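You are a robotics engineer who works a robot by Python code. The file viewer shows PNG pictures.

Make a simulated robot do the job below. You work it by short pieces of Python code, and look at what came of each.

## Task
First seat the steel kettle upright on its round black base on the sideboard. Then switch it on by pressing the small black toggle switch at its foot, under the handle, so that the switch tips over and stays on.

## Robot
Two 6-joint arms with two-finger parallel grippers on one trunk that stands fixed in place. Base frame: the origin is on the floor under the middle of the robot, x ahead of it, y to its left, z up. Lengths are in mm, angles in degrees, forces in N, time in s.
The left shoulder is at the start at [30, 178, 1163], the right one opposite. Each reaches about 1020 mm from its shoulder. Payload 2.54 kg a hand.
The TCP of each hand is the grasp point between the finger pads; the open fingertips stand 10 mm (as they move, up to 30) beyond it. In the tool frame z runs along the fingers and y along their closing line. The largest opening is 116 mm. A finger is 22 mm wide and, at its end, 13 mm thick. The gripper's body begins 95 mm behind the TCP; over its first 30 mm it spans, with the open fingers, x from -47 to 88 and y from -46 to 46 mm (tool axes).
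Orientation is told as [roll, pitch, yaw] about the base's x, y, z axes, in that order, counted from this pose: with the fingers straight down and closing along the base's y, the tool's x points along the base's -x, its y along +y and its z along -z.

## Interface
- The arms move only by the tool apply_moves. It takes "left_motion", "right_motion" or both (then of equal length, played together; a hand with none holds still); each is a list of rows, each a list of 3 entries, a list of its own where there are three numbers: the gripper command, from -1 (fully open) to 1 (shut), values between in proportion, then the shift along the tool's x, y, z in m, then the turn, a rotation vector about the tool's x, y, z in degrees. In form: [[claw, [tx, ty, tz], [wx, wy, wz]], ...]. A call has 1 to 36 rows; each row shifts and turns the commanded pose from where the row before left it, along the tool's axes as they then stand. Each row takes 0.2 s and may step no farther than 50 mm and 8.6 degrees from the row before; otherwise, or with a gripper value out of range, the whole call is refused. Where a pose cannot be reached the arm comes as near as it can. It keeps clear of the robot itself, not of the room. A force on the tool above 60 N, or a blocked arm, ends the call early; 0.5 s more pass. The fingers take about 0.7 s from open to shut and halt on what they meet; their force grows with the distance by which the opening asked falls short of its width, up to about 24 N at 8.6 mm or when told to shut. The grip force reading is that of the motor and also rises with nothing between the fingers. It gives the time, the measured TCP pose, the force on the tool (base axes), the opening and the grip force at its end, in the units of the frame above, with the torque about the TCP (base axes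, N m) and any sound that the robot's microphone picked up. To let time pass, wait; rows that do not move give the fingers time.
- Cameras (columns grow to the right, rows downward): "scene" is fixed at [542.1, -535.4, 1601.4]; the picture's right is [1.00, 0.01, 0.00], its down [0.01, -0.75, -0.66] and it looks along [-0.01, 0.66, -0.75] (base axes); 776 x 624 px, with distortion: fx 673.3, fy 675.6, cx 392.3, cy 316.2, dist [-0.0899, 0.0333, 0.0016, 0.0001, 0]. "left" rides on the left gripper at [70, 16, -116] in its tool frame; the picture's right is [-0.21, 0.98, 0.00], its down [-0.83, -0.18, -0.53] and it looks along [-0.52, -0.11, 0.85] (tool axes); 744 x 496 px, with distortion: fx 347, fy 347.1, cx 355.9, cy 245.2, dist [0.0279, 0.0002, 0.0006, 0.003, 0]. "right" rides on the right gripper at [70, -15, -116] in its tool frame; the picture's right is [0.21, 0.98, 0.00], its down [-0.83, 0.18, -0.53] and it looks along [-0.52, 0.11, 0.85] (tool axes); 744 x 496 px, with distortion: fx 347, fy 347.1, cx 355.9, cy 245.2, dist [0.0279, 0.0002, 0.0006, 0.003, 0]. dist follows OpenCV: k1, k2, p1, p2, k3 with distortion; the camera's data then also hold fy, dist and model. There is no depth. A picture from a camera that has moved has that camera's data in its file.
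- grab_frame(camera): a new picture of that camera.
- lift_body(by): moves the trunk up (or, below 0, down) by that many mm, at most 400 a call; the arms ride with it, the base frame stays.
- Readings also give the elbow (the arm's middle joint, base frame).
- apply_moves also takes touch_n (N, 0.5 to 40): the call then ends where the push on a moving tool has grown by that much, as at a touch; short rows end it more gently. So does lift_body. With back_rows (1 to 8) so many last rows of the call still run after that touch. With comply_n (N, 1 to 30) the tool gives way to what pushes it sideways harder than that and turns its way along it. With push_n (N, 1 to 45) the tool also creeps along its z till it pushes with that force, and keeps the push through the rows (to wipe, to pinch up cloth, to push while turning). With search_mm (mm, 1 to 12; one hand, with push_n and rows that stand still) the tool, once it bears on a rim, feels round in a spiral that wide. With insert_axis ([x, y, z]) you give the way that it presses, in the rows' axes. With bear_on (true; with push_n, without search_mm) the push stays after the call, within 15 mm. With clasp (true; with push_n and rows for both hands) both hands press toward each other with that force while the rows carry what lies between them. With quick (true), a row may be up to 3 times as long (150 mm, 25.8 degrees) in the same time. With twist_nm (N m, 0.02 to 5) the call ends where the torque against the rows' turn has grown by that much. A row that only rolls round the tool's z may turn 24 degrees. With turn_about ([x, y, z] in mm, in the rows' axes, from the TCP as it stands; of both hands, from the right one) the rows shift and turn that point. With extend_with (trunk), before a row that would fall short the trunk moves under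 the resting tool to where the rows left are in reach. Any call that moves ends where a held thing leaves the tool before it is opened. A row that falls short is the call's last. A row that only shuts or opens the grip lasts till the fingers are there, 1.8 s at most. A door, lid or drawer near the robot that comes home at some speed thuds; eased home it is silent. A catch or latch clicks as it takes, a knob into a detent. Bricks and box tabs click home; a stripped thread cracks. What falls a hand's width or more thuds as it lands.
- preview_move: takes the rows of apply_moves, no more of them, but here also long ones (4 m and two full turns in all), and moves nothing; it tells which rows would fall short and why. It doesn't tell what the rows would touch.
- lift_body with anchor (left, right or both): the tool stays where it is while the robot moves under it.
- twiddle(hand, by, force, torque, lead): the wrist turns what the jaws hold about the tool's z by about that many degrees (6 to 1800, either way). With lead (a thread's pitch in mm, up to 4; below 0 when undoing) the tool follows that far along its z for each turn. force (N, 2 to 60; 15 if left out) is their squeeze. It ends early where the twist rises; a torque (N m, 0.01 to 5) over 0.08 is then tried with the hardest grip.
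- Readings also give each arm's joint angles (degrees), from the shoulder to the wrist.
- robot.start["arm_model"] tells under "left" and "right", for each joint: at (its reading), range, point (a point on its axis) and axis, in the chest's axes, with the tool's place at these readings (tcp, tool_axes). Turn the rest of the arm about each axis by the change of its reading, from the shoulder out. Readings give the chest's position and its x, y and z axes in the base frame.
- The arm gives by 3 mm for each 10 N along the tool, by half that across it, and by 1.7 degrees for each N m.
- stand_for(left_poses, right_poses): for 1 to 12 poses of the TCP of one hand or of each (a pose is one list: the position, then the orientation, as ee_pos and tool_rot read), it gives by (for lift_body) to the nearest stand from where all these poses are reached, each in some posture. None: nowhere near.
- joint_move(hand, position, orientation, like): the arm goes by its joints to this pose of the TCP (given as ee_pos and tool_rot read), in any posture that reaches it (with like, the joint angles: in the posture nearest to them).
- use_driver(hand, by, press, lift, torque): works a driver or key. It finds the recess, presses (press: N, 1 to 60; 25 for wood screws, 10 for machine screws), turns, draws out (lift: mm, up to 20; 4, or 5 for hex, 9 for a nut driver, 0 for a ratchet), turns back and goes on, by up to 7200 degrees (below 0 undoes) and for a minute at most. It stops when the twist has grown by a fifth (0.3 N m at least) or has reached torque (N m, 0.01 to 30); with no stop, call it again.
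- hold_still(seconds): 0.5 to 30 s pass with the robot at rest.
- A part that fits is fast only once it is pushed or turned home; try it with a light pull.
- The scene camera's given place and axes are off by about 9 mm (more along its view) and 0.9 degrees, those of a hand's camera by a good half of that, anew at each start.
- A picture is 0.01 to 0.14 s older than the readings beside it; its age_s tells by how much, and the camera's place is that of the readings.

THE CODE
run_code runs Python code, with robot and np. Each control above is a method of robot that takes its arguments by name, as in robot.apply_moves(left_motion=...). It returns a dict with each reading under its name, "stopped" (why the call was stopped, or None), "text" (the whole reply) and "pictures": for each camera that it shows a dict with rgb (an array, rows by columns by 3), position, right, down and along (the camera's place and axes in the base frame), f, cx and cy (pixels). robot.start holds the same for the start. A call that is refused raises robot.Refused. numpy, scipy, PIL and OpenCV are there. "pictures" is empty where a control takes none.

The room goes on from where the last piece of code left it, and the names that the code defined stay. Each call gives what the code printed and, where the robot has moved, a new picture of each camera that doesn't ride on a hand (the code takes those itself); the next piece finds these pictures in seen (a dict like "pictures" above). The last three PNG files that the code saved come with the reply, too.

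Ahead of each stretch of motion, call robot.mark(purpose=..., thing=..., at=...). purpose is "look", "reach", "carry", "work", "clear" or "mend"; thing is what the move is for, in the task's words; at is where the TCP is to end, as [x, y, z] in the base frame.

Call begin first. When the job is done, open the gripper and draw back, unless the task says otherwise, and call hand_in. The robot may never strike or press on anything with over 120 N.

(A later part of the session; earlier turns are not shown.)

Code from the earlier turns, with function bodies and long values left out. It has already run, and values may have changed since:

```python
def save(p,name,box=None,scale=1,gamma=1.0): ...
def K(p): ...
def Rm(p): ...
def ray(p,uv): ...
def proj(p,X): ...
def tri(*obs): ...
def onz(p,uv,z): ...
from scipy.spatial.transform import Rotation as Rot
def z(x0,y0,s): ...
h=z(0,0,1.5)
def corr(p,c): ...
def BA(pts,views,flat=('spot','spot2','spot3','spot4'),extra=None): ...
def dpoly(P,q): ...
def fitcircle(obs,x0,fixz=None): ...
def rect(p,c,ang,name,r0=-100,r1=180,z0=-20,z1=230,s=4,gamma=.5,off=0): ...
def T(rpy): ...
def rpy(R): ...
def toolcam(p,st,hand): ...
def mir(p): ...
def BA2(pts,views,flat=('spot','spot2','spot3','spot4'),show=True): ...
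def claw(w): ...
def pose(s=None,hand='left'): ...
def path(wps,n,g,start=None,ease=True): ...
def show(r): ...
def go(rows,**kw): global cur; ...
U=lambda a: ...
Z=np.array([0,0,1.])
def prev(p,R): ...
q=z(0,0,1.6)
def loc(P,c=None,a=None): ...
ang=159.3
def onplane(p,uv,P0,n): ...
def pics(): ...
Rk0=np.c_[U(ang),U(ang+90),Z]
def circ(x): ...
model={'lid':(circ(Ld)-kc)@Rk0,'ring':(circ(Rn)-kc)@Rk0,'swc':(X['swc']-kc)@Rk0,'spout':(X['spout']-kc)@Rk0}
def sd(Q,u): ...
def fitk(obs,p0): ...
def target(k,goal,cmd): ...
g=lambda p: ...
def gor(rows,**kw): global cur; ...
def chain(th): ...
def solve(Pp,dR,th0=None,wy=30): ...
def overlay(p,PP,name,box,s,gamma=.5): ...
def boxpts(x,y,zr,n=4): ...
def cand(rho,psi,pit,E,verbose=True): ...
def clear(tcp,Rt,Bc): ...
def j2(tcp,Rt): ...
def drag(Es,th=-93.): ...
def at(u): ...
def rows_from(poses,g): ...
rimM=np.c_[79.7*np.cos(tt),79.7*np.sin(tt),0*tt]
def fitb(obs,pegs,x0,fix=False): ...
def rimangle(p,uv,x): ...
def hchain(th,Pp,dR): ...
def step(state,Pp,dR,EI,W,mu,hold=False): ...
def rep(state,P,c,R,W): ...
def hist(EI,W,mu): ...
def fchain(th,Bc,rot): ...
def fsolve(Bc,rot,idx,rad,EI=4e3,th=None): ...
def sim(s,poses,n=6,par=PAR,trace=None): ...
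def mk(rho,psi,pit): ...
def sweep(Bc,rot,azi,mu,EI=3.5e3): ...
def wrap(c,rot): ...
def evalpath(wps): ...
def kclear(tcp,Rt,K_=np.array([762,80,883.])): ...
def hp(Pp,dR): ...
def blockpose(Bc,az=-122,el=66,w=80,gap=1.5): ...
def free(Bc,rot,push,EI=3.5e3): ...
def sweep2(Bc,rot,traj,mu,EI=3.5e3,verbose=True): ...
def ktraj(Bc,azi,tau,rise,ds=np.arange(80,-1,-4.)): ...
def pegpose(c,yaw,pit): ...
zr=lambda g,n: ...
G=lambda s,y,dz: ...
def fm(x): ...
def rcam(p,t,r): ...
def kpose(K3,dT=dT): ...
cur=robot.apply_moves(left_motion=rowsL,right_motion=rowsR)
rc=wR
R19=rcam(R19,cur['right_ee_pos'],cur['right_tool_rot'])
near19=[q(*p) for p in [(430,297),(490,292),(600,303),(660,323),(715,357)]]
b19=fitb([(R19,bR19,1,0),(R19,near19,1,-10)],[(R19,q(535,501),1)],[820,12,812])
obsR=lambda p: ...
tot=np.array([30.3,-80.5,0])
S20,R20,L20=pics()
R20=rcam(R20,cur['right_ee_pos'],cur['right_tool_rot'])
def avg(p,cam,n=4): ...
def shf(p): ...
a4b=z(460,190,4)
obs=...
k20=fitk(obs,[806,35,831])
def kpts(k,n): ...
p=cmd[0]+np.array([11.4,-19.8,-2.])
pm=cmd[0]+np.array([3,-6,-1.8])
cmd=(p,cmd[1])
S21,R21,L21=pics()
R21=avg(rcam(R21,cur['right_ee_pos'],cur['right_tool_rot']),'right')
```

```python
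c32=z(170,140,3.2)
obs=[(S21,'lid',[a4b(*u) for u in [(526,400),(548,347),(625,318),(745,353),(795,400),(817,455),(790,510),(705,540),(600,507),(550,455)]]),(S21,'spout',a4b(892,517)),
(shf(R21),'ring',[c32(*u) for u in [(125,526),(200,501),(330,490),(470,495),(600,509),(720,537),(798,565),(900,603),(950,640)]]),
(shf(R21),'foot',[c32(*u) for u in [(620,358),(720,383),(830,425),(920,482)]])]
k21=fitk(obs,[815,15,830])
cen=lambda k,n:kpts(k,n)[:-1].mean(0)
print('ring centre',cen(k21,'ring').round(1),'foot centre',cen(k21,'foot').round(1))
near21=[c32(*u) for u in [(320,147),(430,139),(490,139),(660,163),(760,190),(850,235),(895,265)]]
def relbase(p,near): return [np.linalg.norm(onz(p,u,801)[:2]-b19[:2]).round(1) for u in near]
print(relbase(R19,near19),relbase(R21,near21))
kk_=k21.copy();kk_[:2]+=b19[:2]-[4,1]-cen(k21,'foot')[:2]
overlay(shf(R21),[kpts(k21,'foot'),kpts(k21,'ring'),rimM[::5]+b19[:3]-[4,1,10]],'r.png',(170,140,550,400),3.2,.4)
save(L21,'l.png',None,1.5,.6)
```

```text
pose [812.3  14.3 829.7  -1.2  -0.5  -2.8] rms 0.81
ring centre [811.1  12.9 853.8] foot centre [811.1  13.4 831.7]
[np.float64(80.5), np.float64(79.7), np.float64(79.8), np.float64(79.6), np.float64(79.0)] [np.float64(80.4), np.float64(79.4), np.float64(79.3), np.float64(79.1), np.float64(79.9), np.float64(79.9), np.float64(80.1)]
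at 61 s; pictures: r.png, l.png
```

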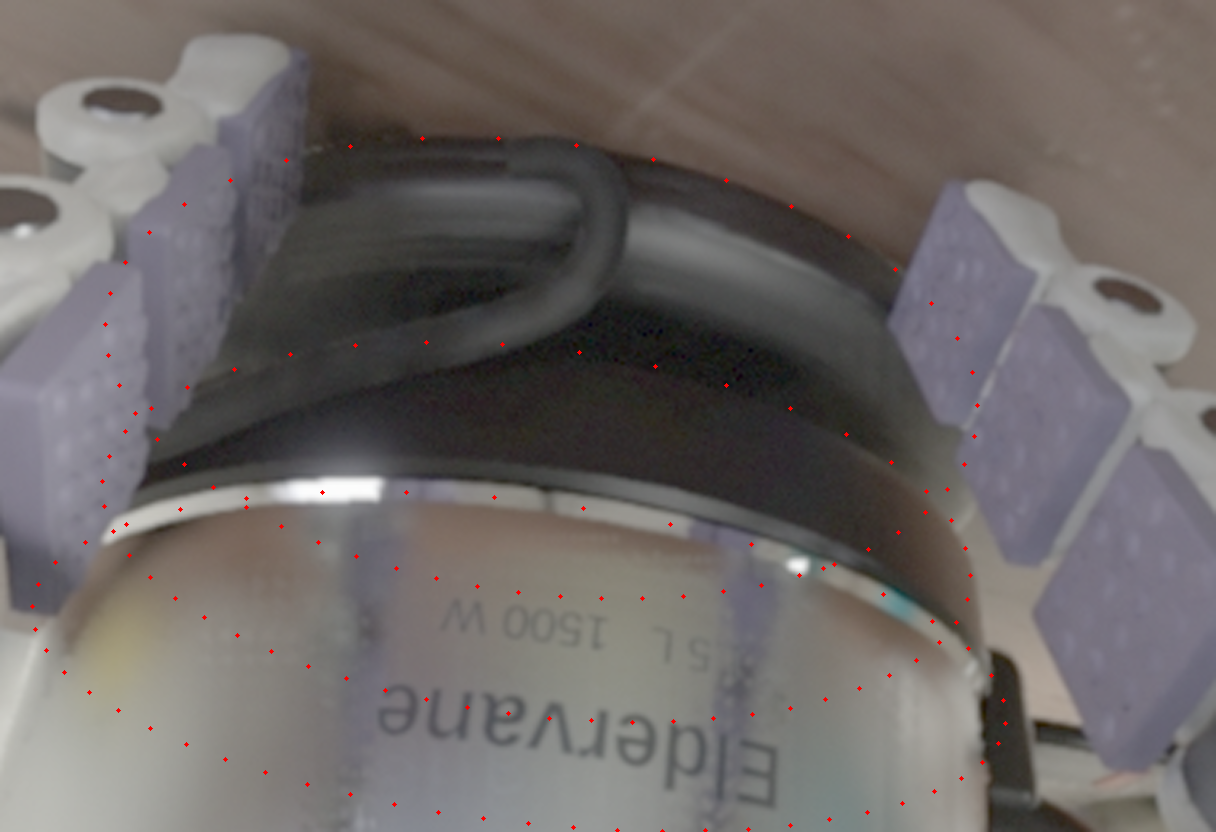

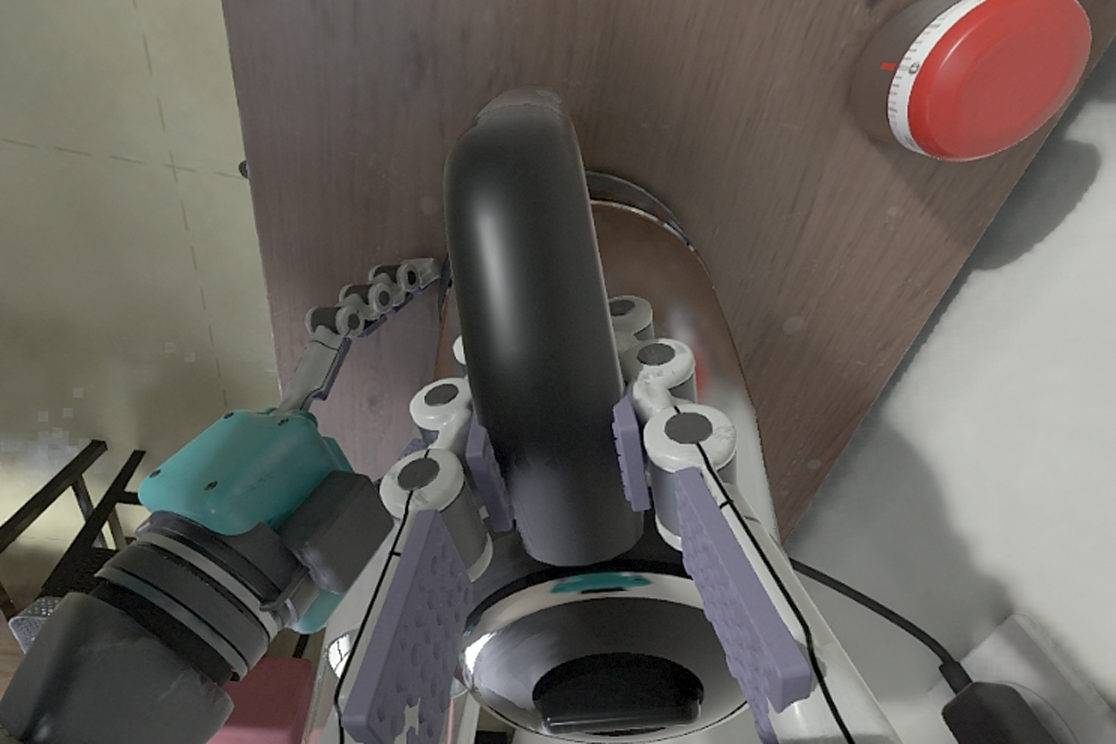

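```python
print([ (np.linalg.norm(onz(L21,h(*u),809)[:2]-[813.8,14.3])).round(1) for u in [(590,171),(640,185),(680,222)]],[(np.linalg.norm(onz(L21,h(*u),853.8)[:2]-[811.1,12.9])).round(1) for u in [(592,202),(640,213),(690,247)]])
p1=cmd[0]+np.array([2.3,0,-4.]);p=cmd[0]+np.array([2.3,0,-22.])
go(path([(p1,cmd[1]),(p,cmd[1])],11,1,start=cmd,ease=False),touch_n=8);print(cur['stopped'])
S22,R22,L22=pics();R22=avg(rcam(R22,cur['right_ee_pos'],cur['right_tool_rot']),'right')
save(R22,'r.png',(170,140,550,400),3.2,0.42);save(S22,'s.png',(460,190,740,440),4,0.5)
```

```text
[np.float64(78.4), np.float64(79.5), np.float64(79.4)] [np.float64(72.7), np.float64(74.1), np.float64(76.7)]
t: 63.8
left_ee_pos: [751.4, 39.0, 970.9]
left_tool_rot: [-0.3, -1.3, -20.9]
left_wrist_force: [-1.0, 1.8, -8.2]
left_moment: [0.13, 0.55, 0.05]
left_gripper_width: 20.3
left_grasp_force: 21.4
left_joint angles: [-10.8, 62.6, 0.0, 108.6, 0.5, 88.4, -10.1]
left_elbow: [337.1, 119.0, 1326.6]
right_ee_pos: [787.7, -67.9, 830.5]
right_tool_rot: [-0.2, -24.2, 69.9]
right_wrist_force: [0.4, -1.0, 3.4]
right_moment: [0.03, -0.11, -0.01]
right_gripper_width: 80.5
right_grasp_force: 0.5
right_joint angles: [-1.3, 77.8, 0.0, 123.3, 22.6, 81.0, -70.6]
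right_elbow: [373.9, -170.1, 1236.6]
left joints allow a turn about the tool's z of: [160.0, -180.0]
trunk travel left (down, up): [-211.0, 329.0]
chest position: [5.1, -0.3, 1161.6]
chest axes: [[1.0, -0.0001, -0.0051], [0.0001, 1.0, 0.0002], [0.0051, -0.0002, 1.0]]
stopped in row 11 (left hand): the force on the tool changed by as much as was asked; the commanded pose now lies on the row's line, as far along as the tool got
stopped in row 11 (left hand): the force on the tool changed by as much as was asked; the commanded pose now lies on the row's line, as far along as the tool got
at 64 s; pictures: scene, r.png, s.png
```

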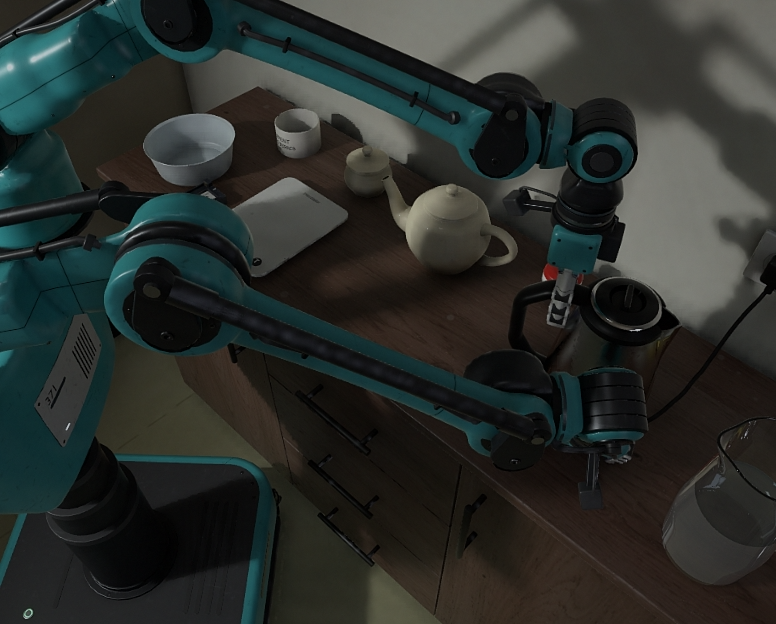

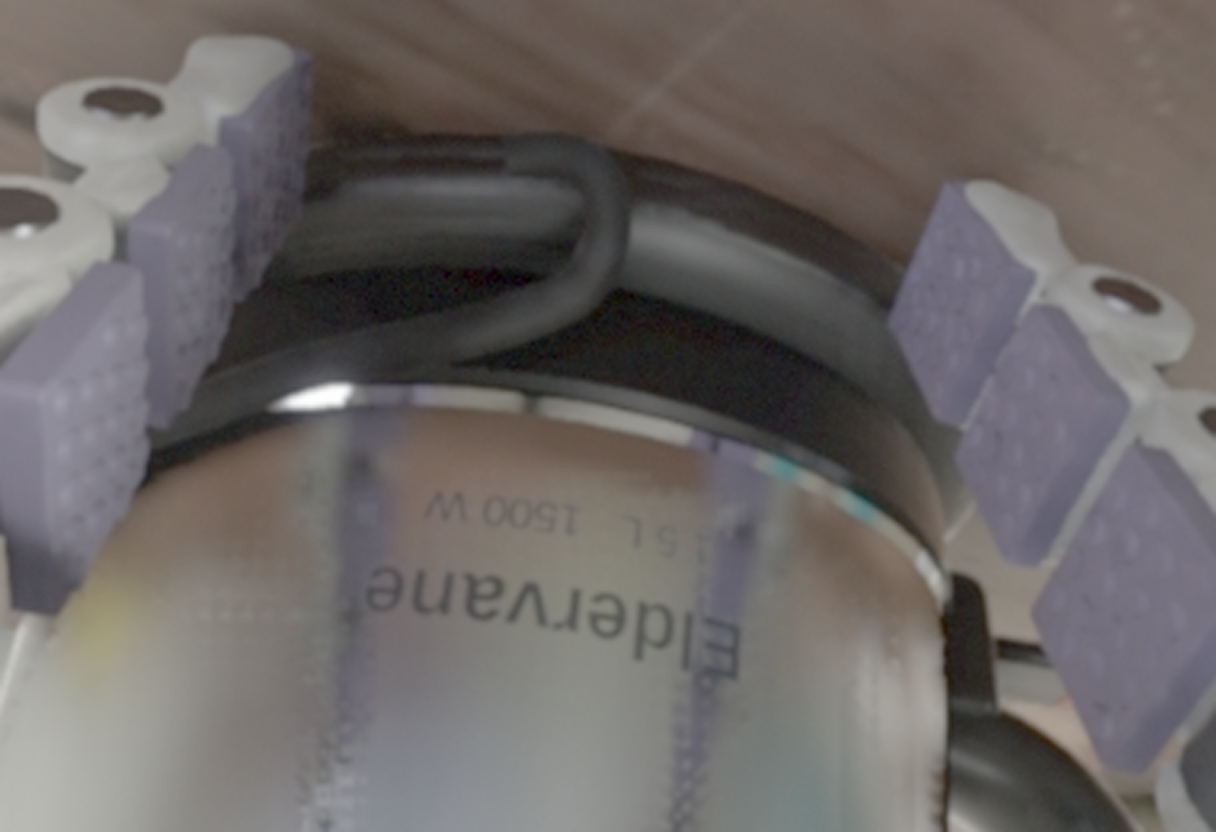

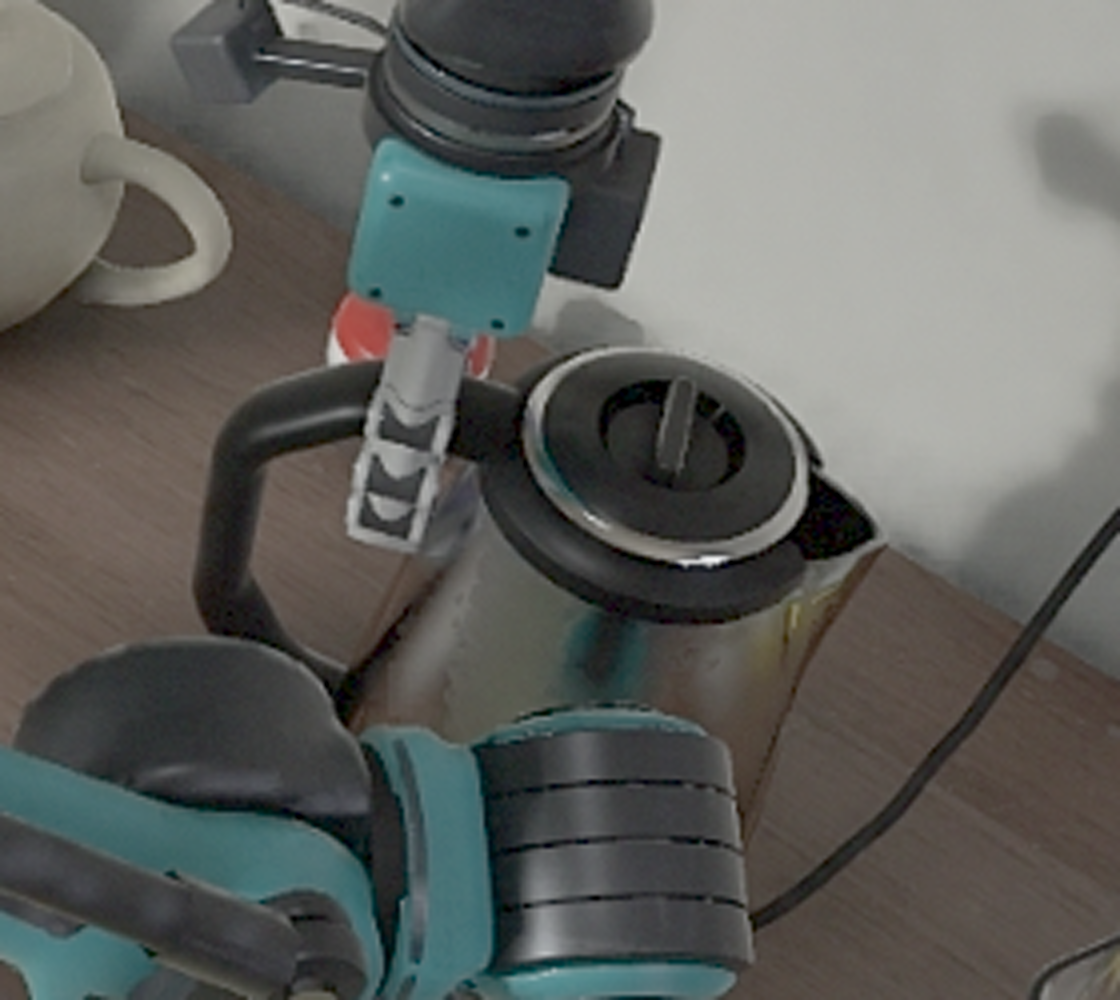

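```python
cmd=(cmd[0]+np.array([2.3,0,-15.3]),cmd[1])
p=cmd[0]-3*Z
go(path([(p,cmd[1])],3,1,start=cmd,ease=False)+zr(1,2));cmd=(p,cmd[1])
S23,R23,L23=pics();R23=avg(rcam(R23,cur['right_ee_pos'],cur['right_tool_rot']),'right')
save(R23,'r.png',(170,140,550,400),3.2,0.42);save(S23,'s.png',(460,190,740,440),4,0.5);save(L23,'l.png',(270,90,520,300),4,.6)
```

```text
t: 64.9
left_ee_pos: [751.2, 39.1, 970.6]
left_tool_rot: [-0.3, -1.6, -20.9]
left_wrist_force: [-2.4, 3.0, -2.5]
left_mean force: [-2.49, 3.65, -2.21]
left_moment: [0.06, 0.56, 0.06]
left_gripper_width: 20.3
left_grasp_force: 21.6
left_joint angles: [-10.8, 62.7, 0.0, 108.6, 0.6, 88.4, -10.1]
left_elbow: [342.5, 117.8, 1324.3]
right_ee_pos: [787.4, -67.9, 830.6]
right_tool_rot: [-0.2, -24.1, 69.9]
right_wrist_force: [0.0, -1.1, 2.0]
right_mean force: [0.33, -1.69, 1.32]
right_moment: [-0.04, -0.07, -0.05]
right_gripper_width: 80.5
right_grasp_force: 0.7
right_joint angles: [-1.3, 77.9, 0.0, 123.2, 22.6, 81.1, -70.5]
right_elbow: [373.9, -170.1, 1236.6]
left joints allow a turn about the tool's z of: [160.0, -180.0]
trunk travel left (down, up): [-211.0, 329.0]
chest position: [5.2, 0.7, 1162.1]
chest axes: [[1.0, 0.0001, -0.0044], [-0.0001, 1.0, 0.0], [0.0044, 0.0, 1.0]]
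at 65 s; pictures: scene, r.png, s.png, l.png
```

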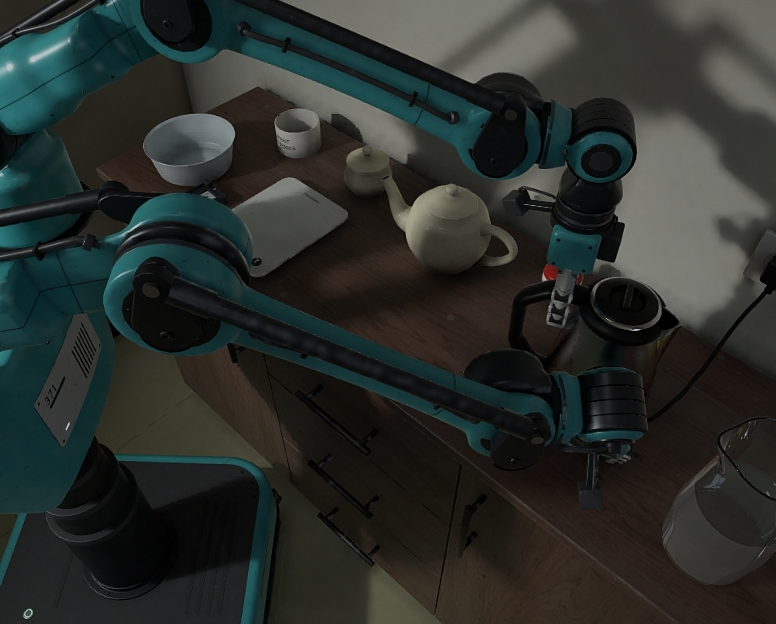

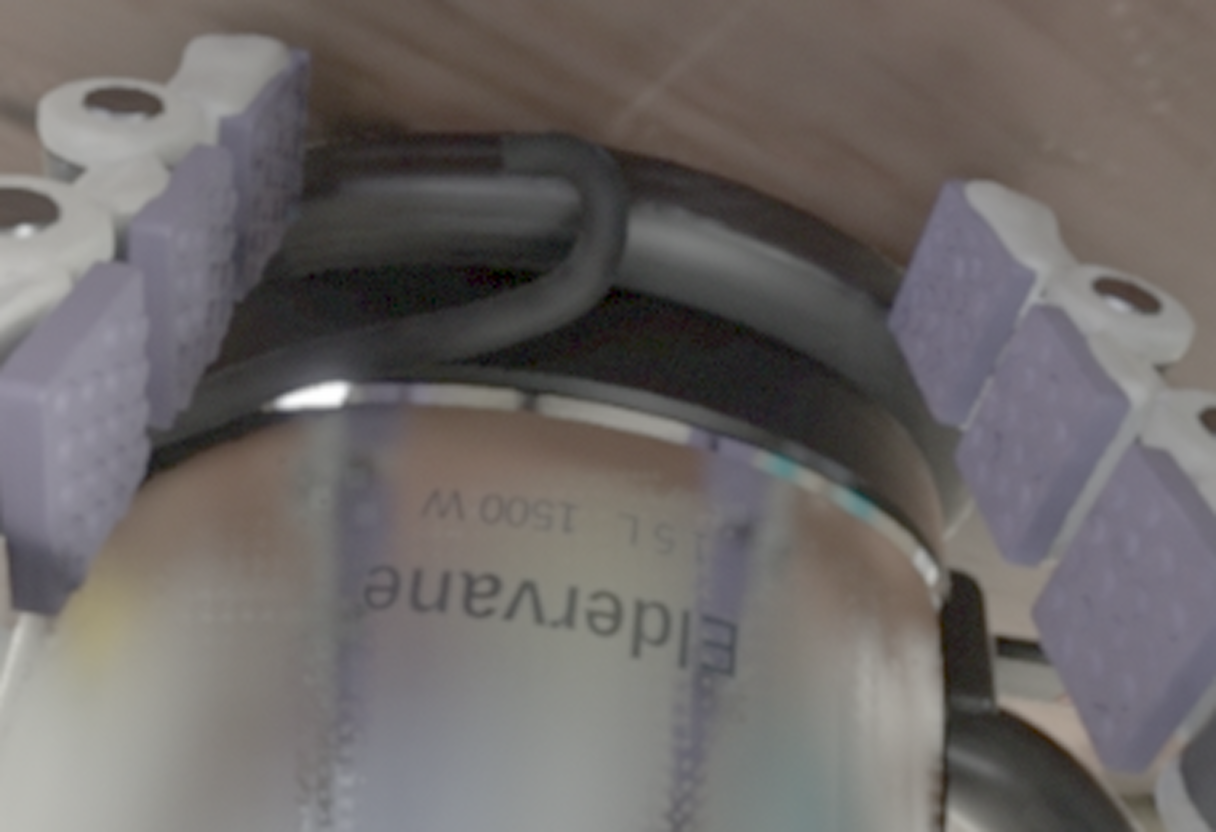

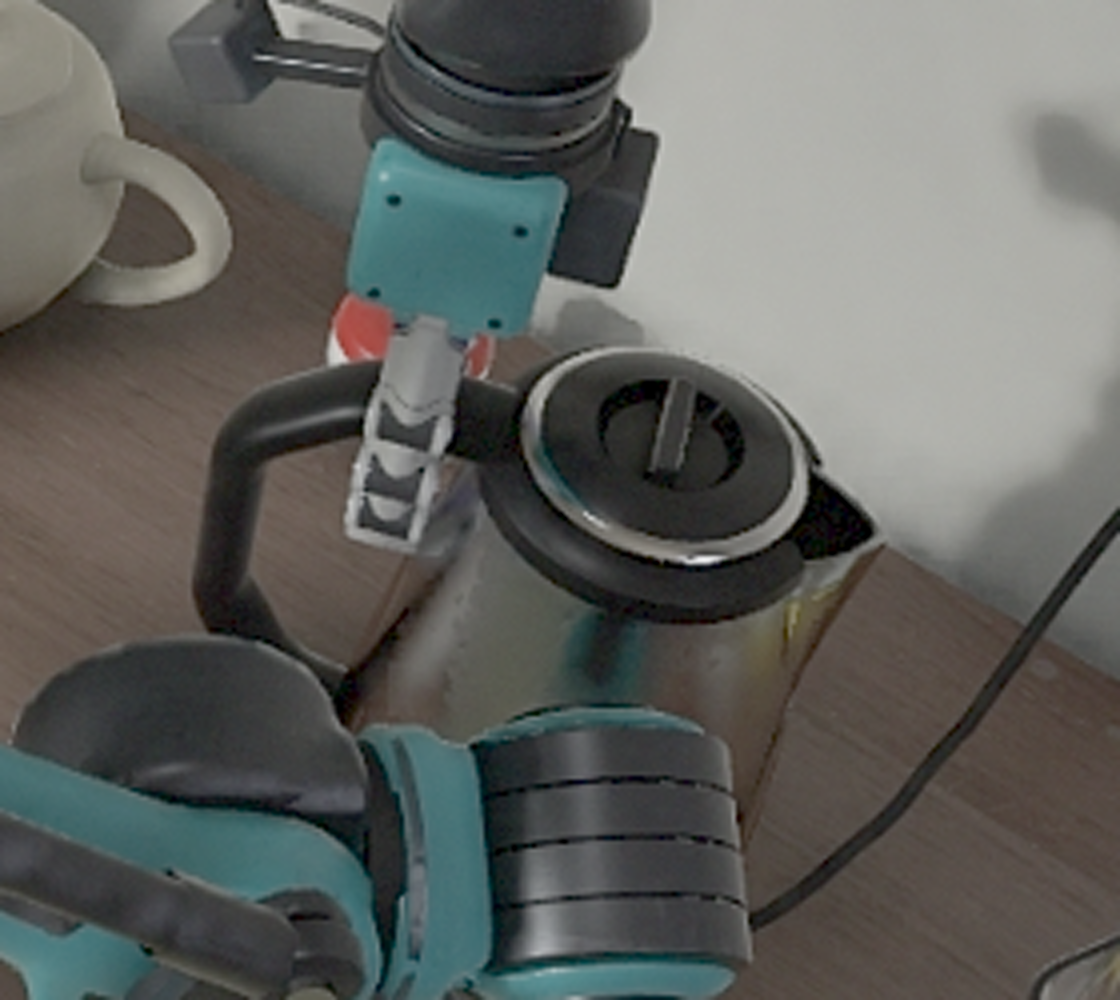

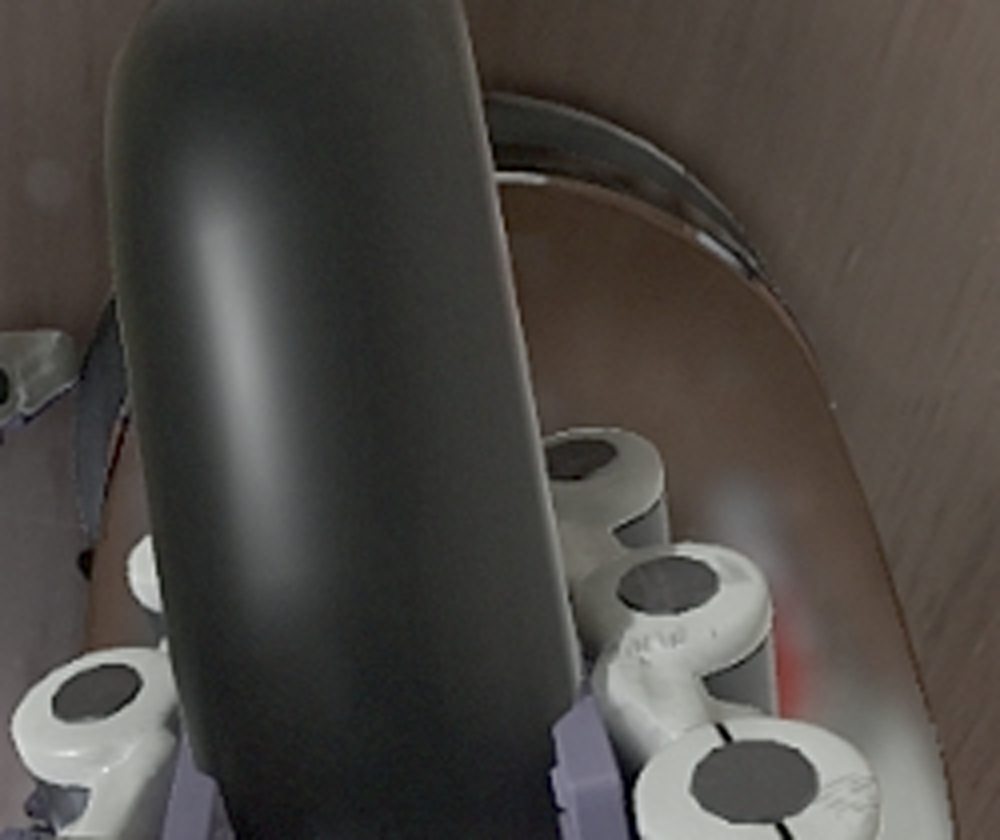

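```python
l4=z(270,90,4)
obs=[(S23,'lid',[a4b(*u) for u in [(521,428),(545,376),(620,347),(740,382),(790,430),(809,485),(783,535),(700,566),(595,532),(545,482)]]),(S23,'spout',a4b(885,541)),
(shf(R23),'ring',[c32(*u) for u in [(315,396),(400,393),(470,395),(600,411),(690,434),(780,465),(850,502),(925,570)]]),
(shf(R23),'foot',[c32(*u) for u in [(320,273),(430,263),(530,271),(650,297),(760,338),(850,390),(915,452)]])]
k23=fitk(obs,[815,15,815])
print('ring centre',cen(k23,'ring').round(1),'foot centre',cen(k23,'foot').round(1))
near23=[c32(*u) for u in [(320,145),(430,134),(490,133),(660,157),(760,185),(850,232),(895,260)]]
print(relbase(R23,near23))
print(fitcircle([(L23,[l4(*u) for u in [(490,92),(580,110),(680,166),(760,270),(112,300),(78,390),(75,470),(82,540)]])],np.array([814,14,809,80.]),fixz=809))
print(fitcircle([(L23,[l4(*u) for u in [(520,177),(620,194),(710,243),(750,275),(800,335),(833,403),(125,415),(108,470)]])],np.array([814,14,839,75.]),fixz=839))
overlay(shf(R23),[kpts(k23,'foot'),kpts(k23,'ring'),rimM[::5]+b19[:3]-[4,1,10]],'r.png',(170,140,550,400),3.2,.4)
```

```text
pose [817.7  18.3 815.6  -1.9   0.1  -2.7] rms 0.93
ring centre [816.1  16.7 839.6] foot centre [816.5  17.4 817.5]
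[np.float64(80.2), np.float64(79.8), np.float64(80.0), np.float64(79.9), np.float64(80.6), np.float64(80.3), np.float64(80.8)]
(array([816. ,  13.7, 809. ,  80.3]), array([-0.8, -1.1, -0.4,  1.6,  1.9,  0.6,  0.2, -2.2]))
(array([820.3,  17.8, 839. ,  74.5]), array([-0.1, -0.6,  0.5,  0.4,  0.2, -0.4,  0.4, -0.3]))
at 65 s; pictures: r.png
```

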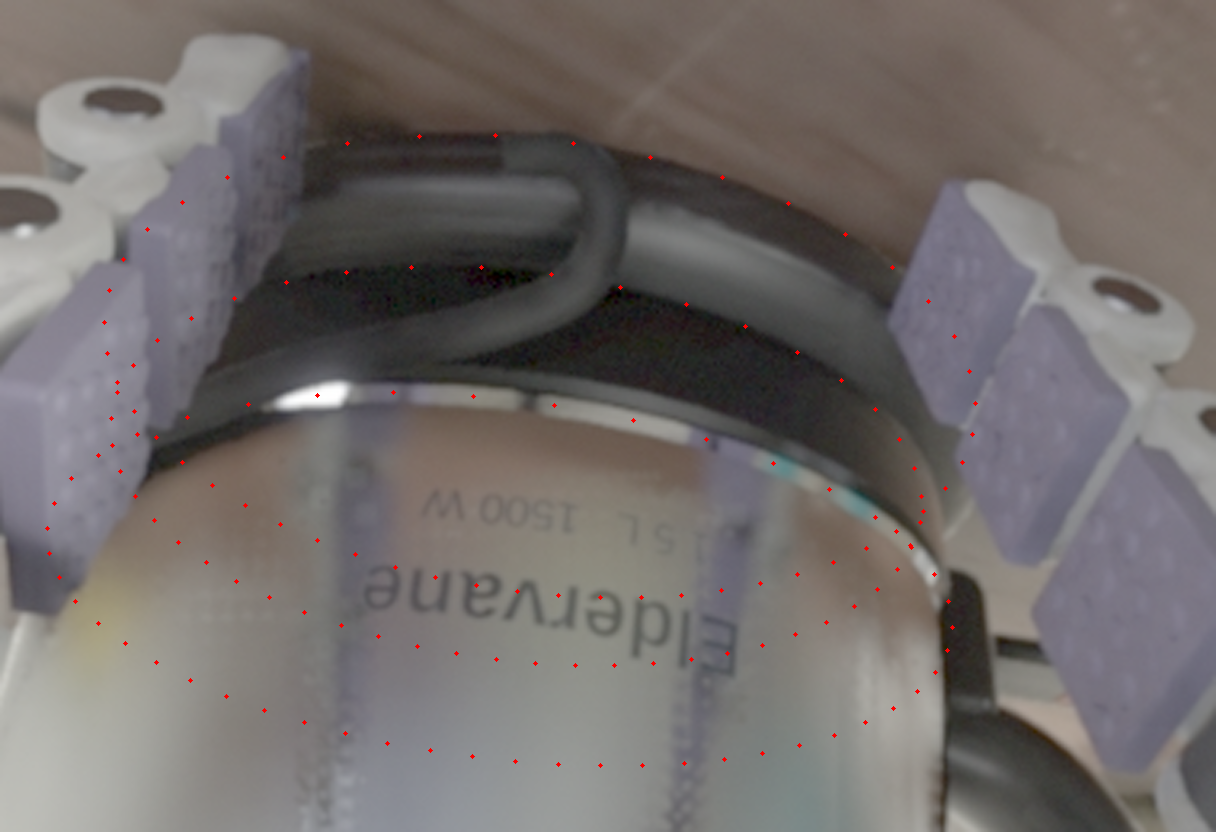

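```python
Rn_=Rot.from_rotvec(U(ang)*1.7,degrees=True).as_matrix()@cmd[1]
p1=cmd[0]+np.array([-2.3,-0.3,3.]);p=p1-5.5*Z
rows=path([(p1,Rn_)],4,1,start=cmd,ease=False)+path([(p,Rn_)],4,1,start=(p1,Rn_),ease=False)+zr(1,2)
go(rows);cmd=(p,Rn_)
S24,R24,L24=pics();R24=avg(rcam(R24,cur['right_ee_pos'],cur['right_tool_rot']),'right')
save(R24,'r.png',(170,140,550,400),3.2,0.42);save(S24,'s.png',(460,190,740,440),4,0.5);save(L24,'l.png',(270,90,520,300),4,.6)
```

```text
t: 67.0
left_ee_pos: [750.4, 41.0, 970.0]
left_tool_rot: [-1.6, -1.6, -20.6]
left_wrist_force: [-0.2, 5.1, 2.7]
left_mean force: [-0.3, 4.77, 2.52]
left_moment: [0.04, 0.37, 0.21]
left_gripper_width: 20.3
left_grasp_force: 21.4
left_joint angles: [-10.3, 62.6, 0.0, 108.9, 1.8, 88.5, -10.2]
left_elbow: [340.3, 121.1, 1327.8]
right_ee_pos: [787.4, -67.8, 830.6]
right_tool_rot: [-0.2, -24.1, 69.9]
right_wrist_force: [0.2, -2.3, 0.8]
right_mean force: [0.81, -1.99, 1.19]
right_moment: [-0.04, -0.06, -0.11]
right_gripper_width: 80.5
right_grasp_force: 1.0
right_joint angles: [-1.3, 78.0, 0.0, 123.2, 22.6, 81.1, -70.4]
right_elbow: [373.9, -170.1, 1236.6]
left joints allow a turn about the tool's z of: [160.0, -180.0]
trunk travel left (down, up): [-211.0, 329.0]
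chest position: [5.0, 0.9, 1162.2]
chest axes: [[1.0, 0.0001, -0.0042], [-0.0001, 1.0, -0.0001], [0.0042, 0.0001, 1.0]]
at 67 s; pictures: scene, r.png, s.png, l.png
```

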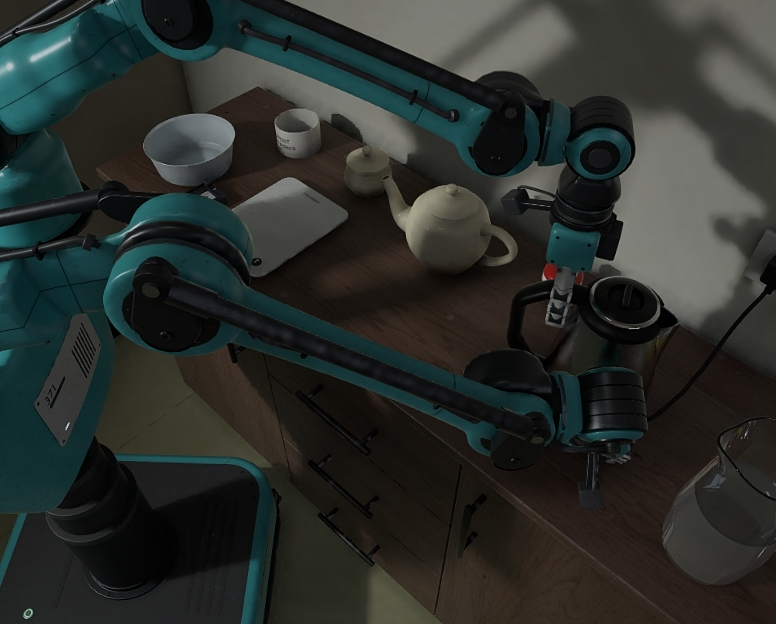

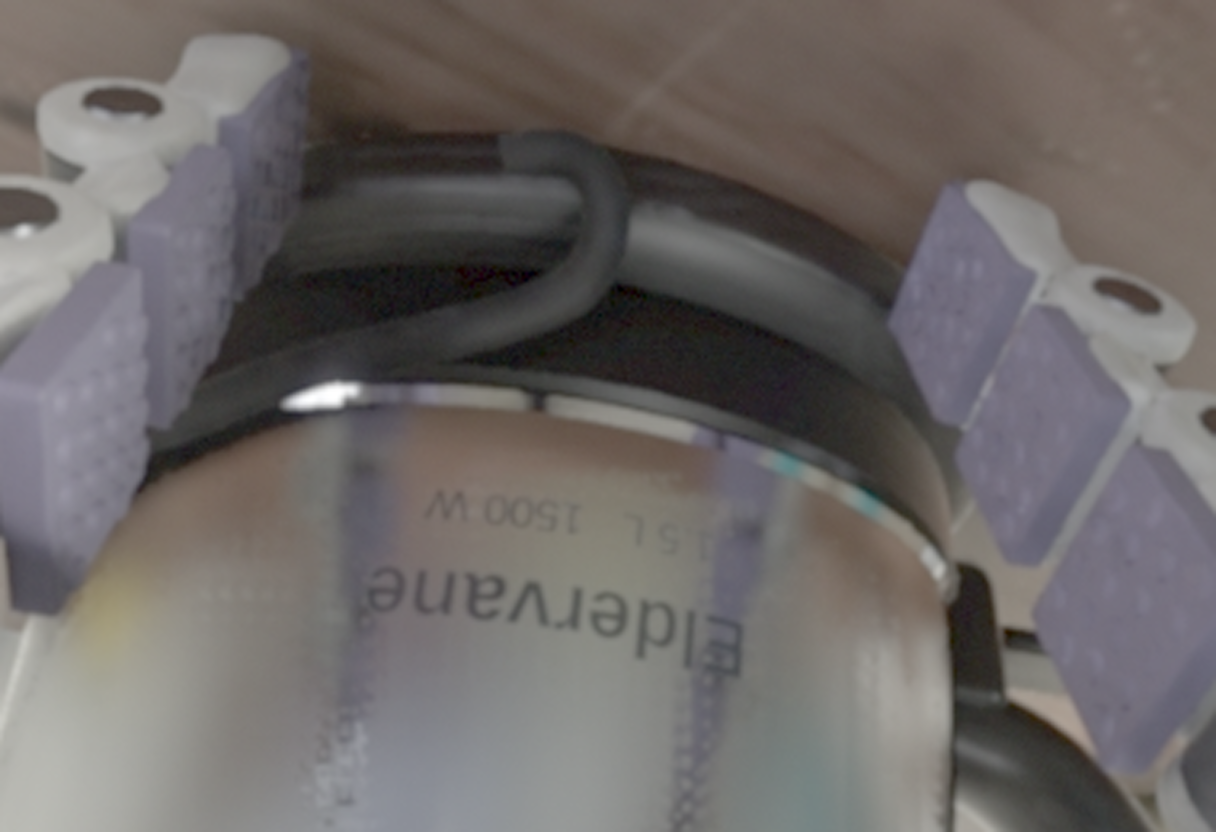

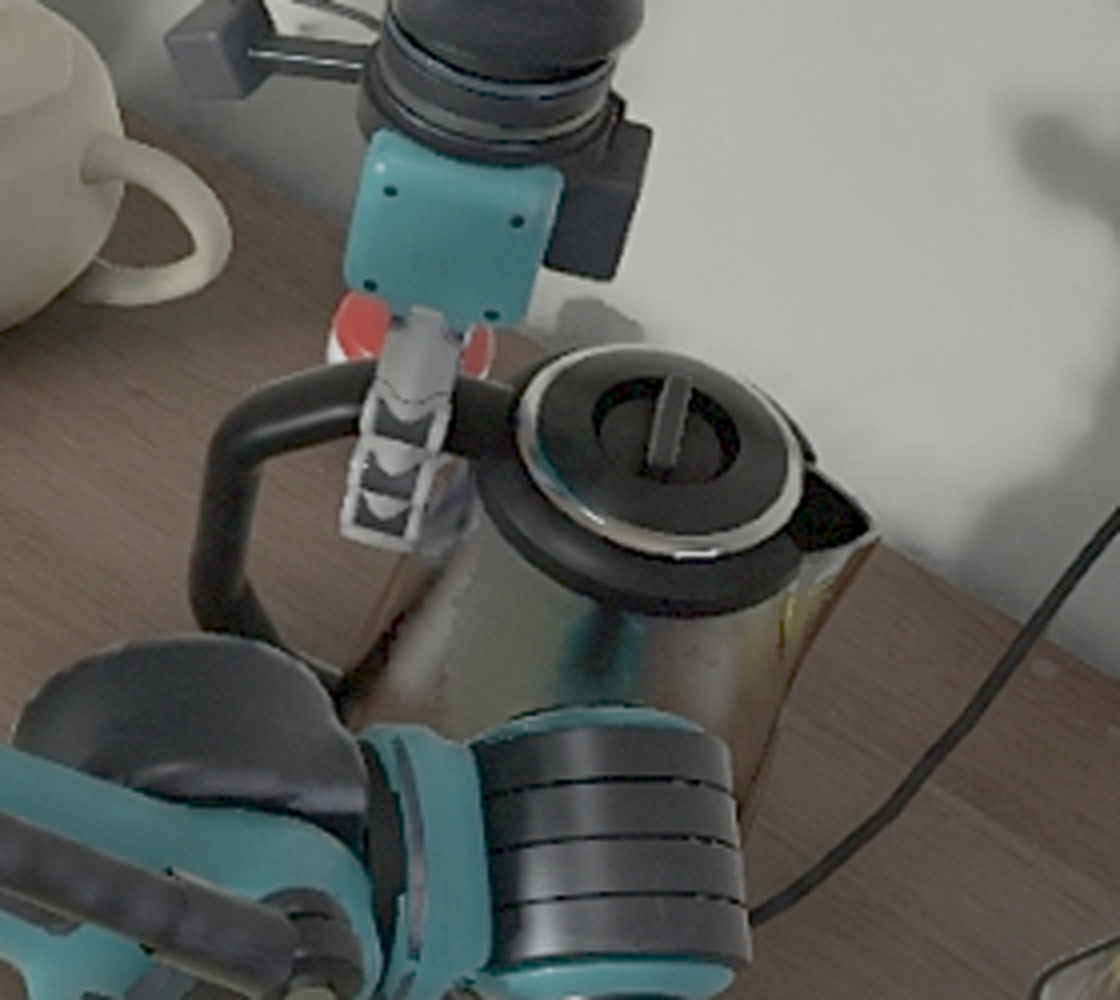

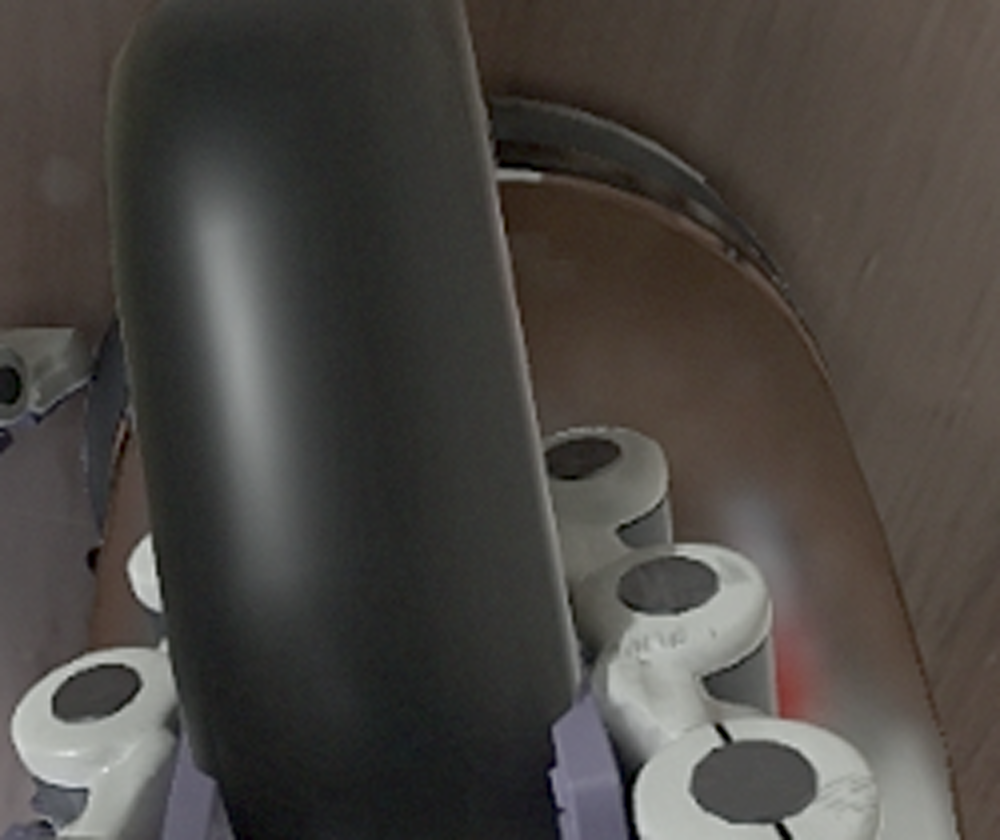

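```python
wR1=(rc[0]+np.array([-22,-22,16.]),rc[1]);wR2=(np.array([590,-75,880.]),T([0,-24,55]))
rowsR=zr(claw(80),4)+path([wR1,wR2],13,claw(80),start=rc)
rowsL=[[claw(w),[0,0,0],[0,0,0]] for w in (32,45,60,60)]+zr(claw(60),13)
pv=robot.preview_move(right_motion=rowsR,left_motion=rowsL)['text'];print(pv);assert 'every row' in pv
robot.mark(purpose='clear',thing="steel kettle",at=wR2[0].tolist())
cur=robot.apply_moves(left_motion=rowsL,right_motion=rowsR);print(cur['text']);rc=wR2
S25,R25,L25=pics();R25=avg(rcam(R25,cur['right_ee_pos'],cur['right_tool_rot']),'right');avg(S25,'scene')
save(R25,'r.png',None,1.6,0.5);save(S25,'s.png',(495,260,695,460),5.5,0.45);save(L25,'l.png',None,1.4,.6)
```

```text
every row is in reach
t: 72.5
left_ee_pos: [750.0, 41.0, 970.5]
left_tool_rot: [-1.6, -1.4, -20.2]
left_wrist_force: [1.0, 0.1, 0.2]
left_moment: [0.02, -0.03, 0.02]
left_gripper_width: 59.4
left_grasp_force: 0.1
left_joint angles: [-10.3, 62.8, 0.0, 108.7, 1.8, 88.7, -10.0]
left_elbow: [338.9, 119.5, 1324.7]
right_ee_pos: [588.6, -72.2, 883.9]
right_tool_rot: [0.0, -24.2, 54.8]
right_wrist_force: [0.0, 0.2, 0.0]
right_moment: [0.01, 0.02, 0.01]
right_gripper_width: 79.6
right_grasp_force: 0.0
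right_joint angles: [-2.6, 46.6, 0.0, 154.7, 19.6, 75.2, -54.8]
right_elbow: [286.2, -165.6, 1406.0]
left joints allow a turn about the tool's z of: [160.0, -180.0]
right joints allow a turn about the tool's z of: [220.0, -110.0]
trunk travel left (down, up): [-211.0, 329.0]
chest position: [4.7, 0.4, 1162.1]
chest axes: [[1.0, 0.0, -0.0039], [0.0, 1.0, 0.0003], [0.0039, -0.0003, 1.0]]
at 72 s; pictures: scene, r.png, s.png, l.png
```

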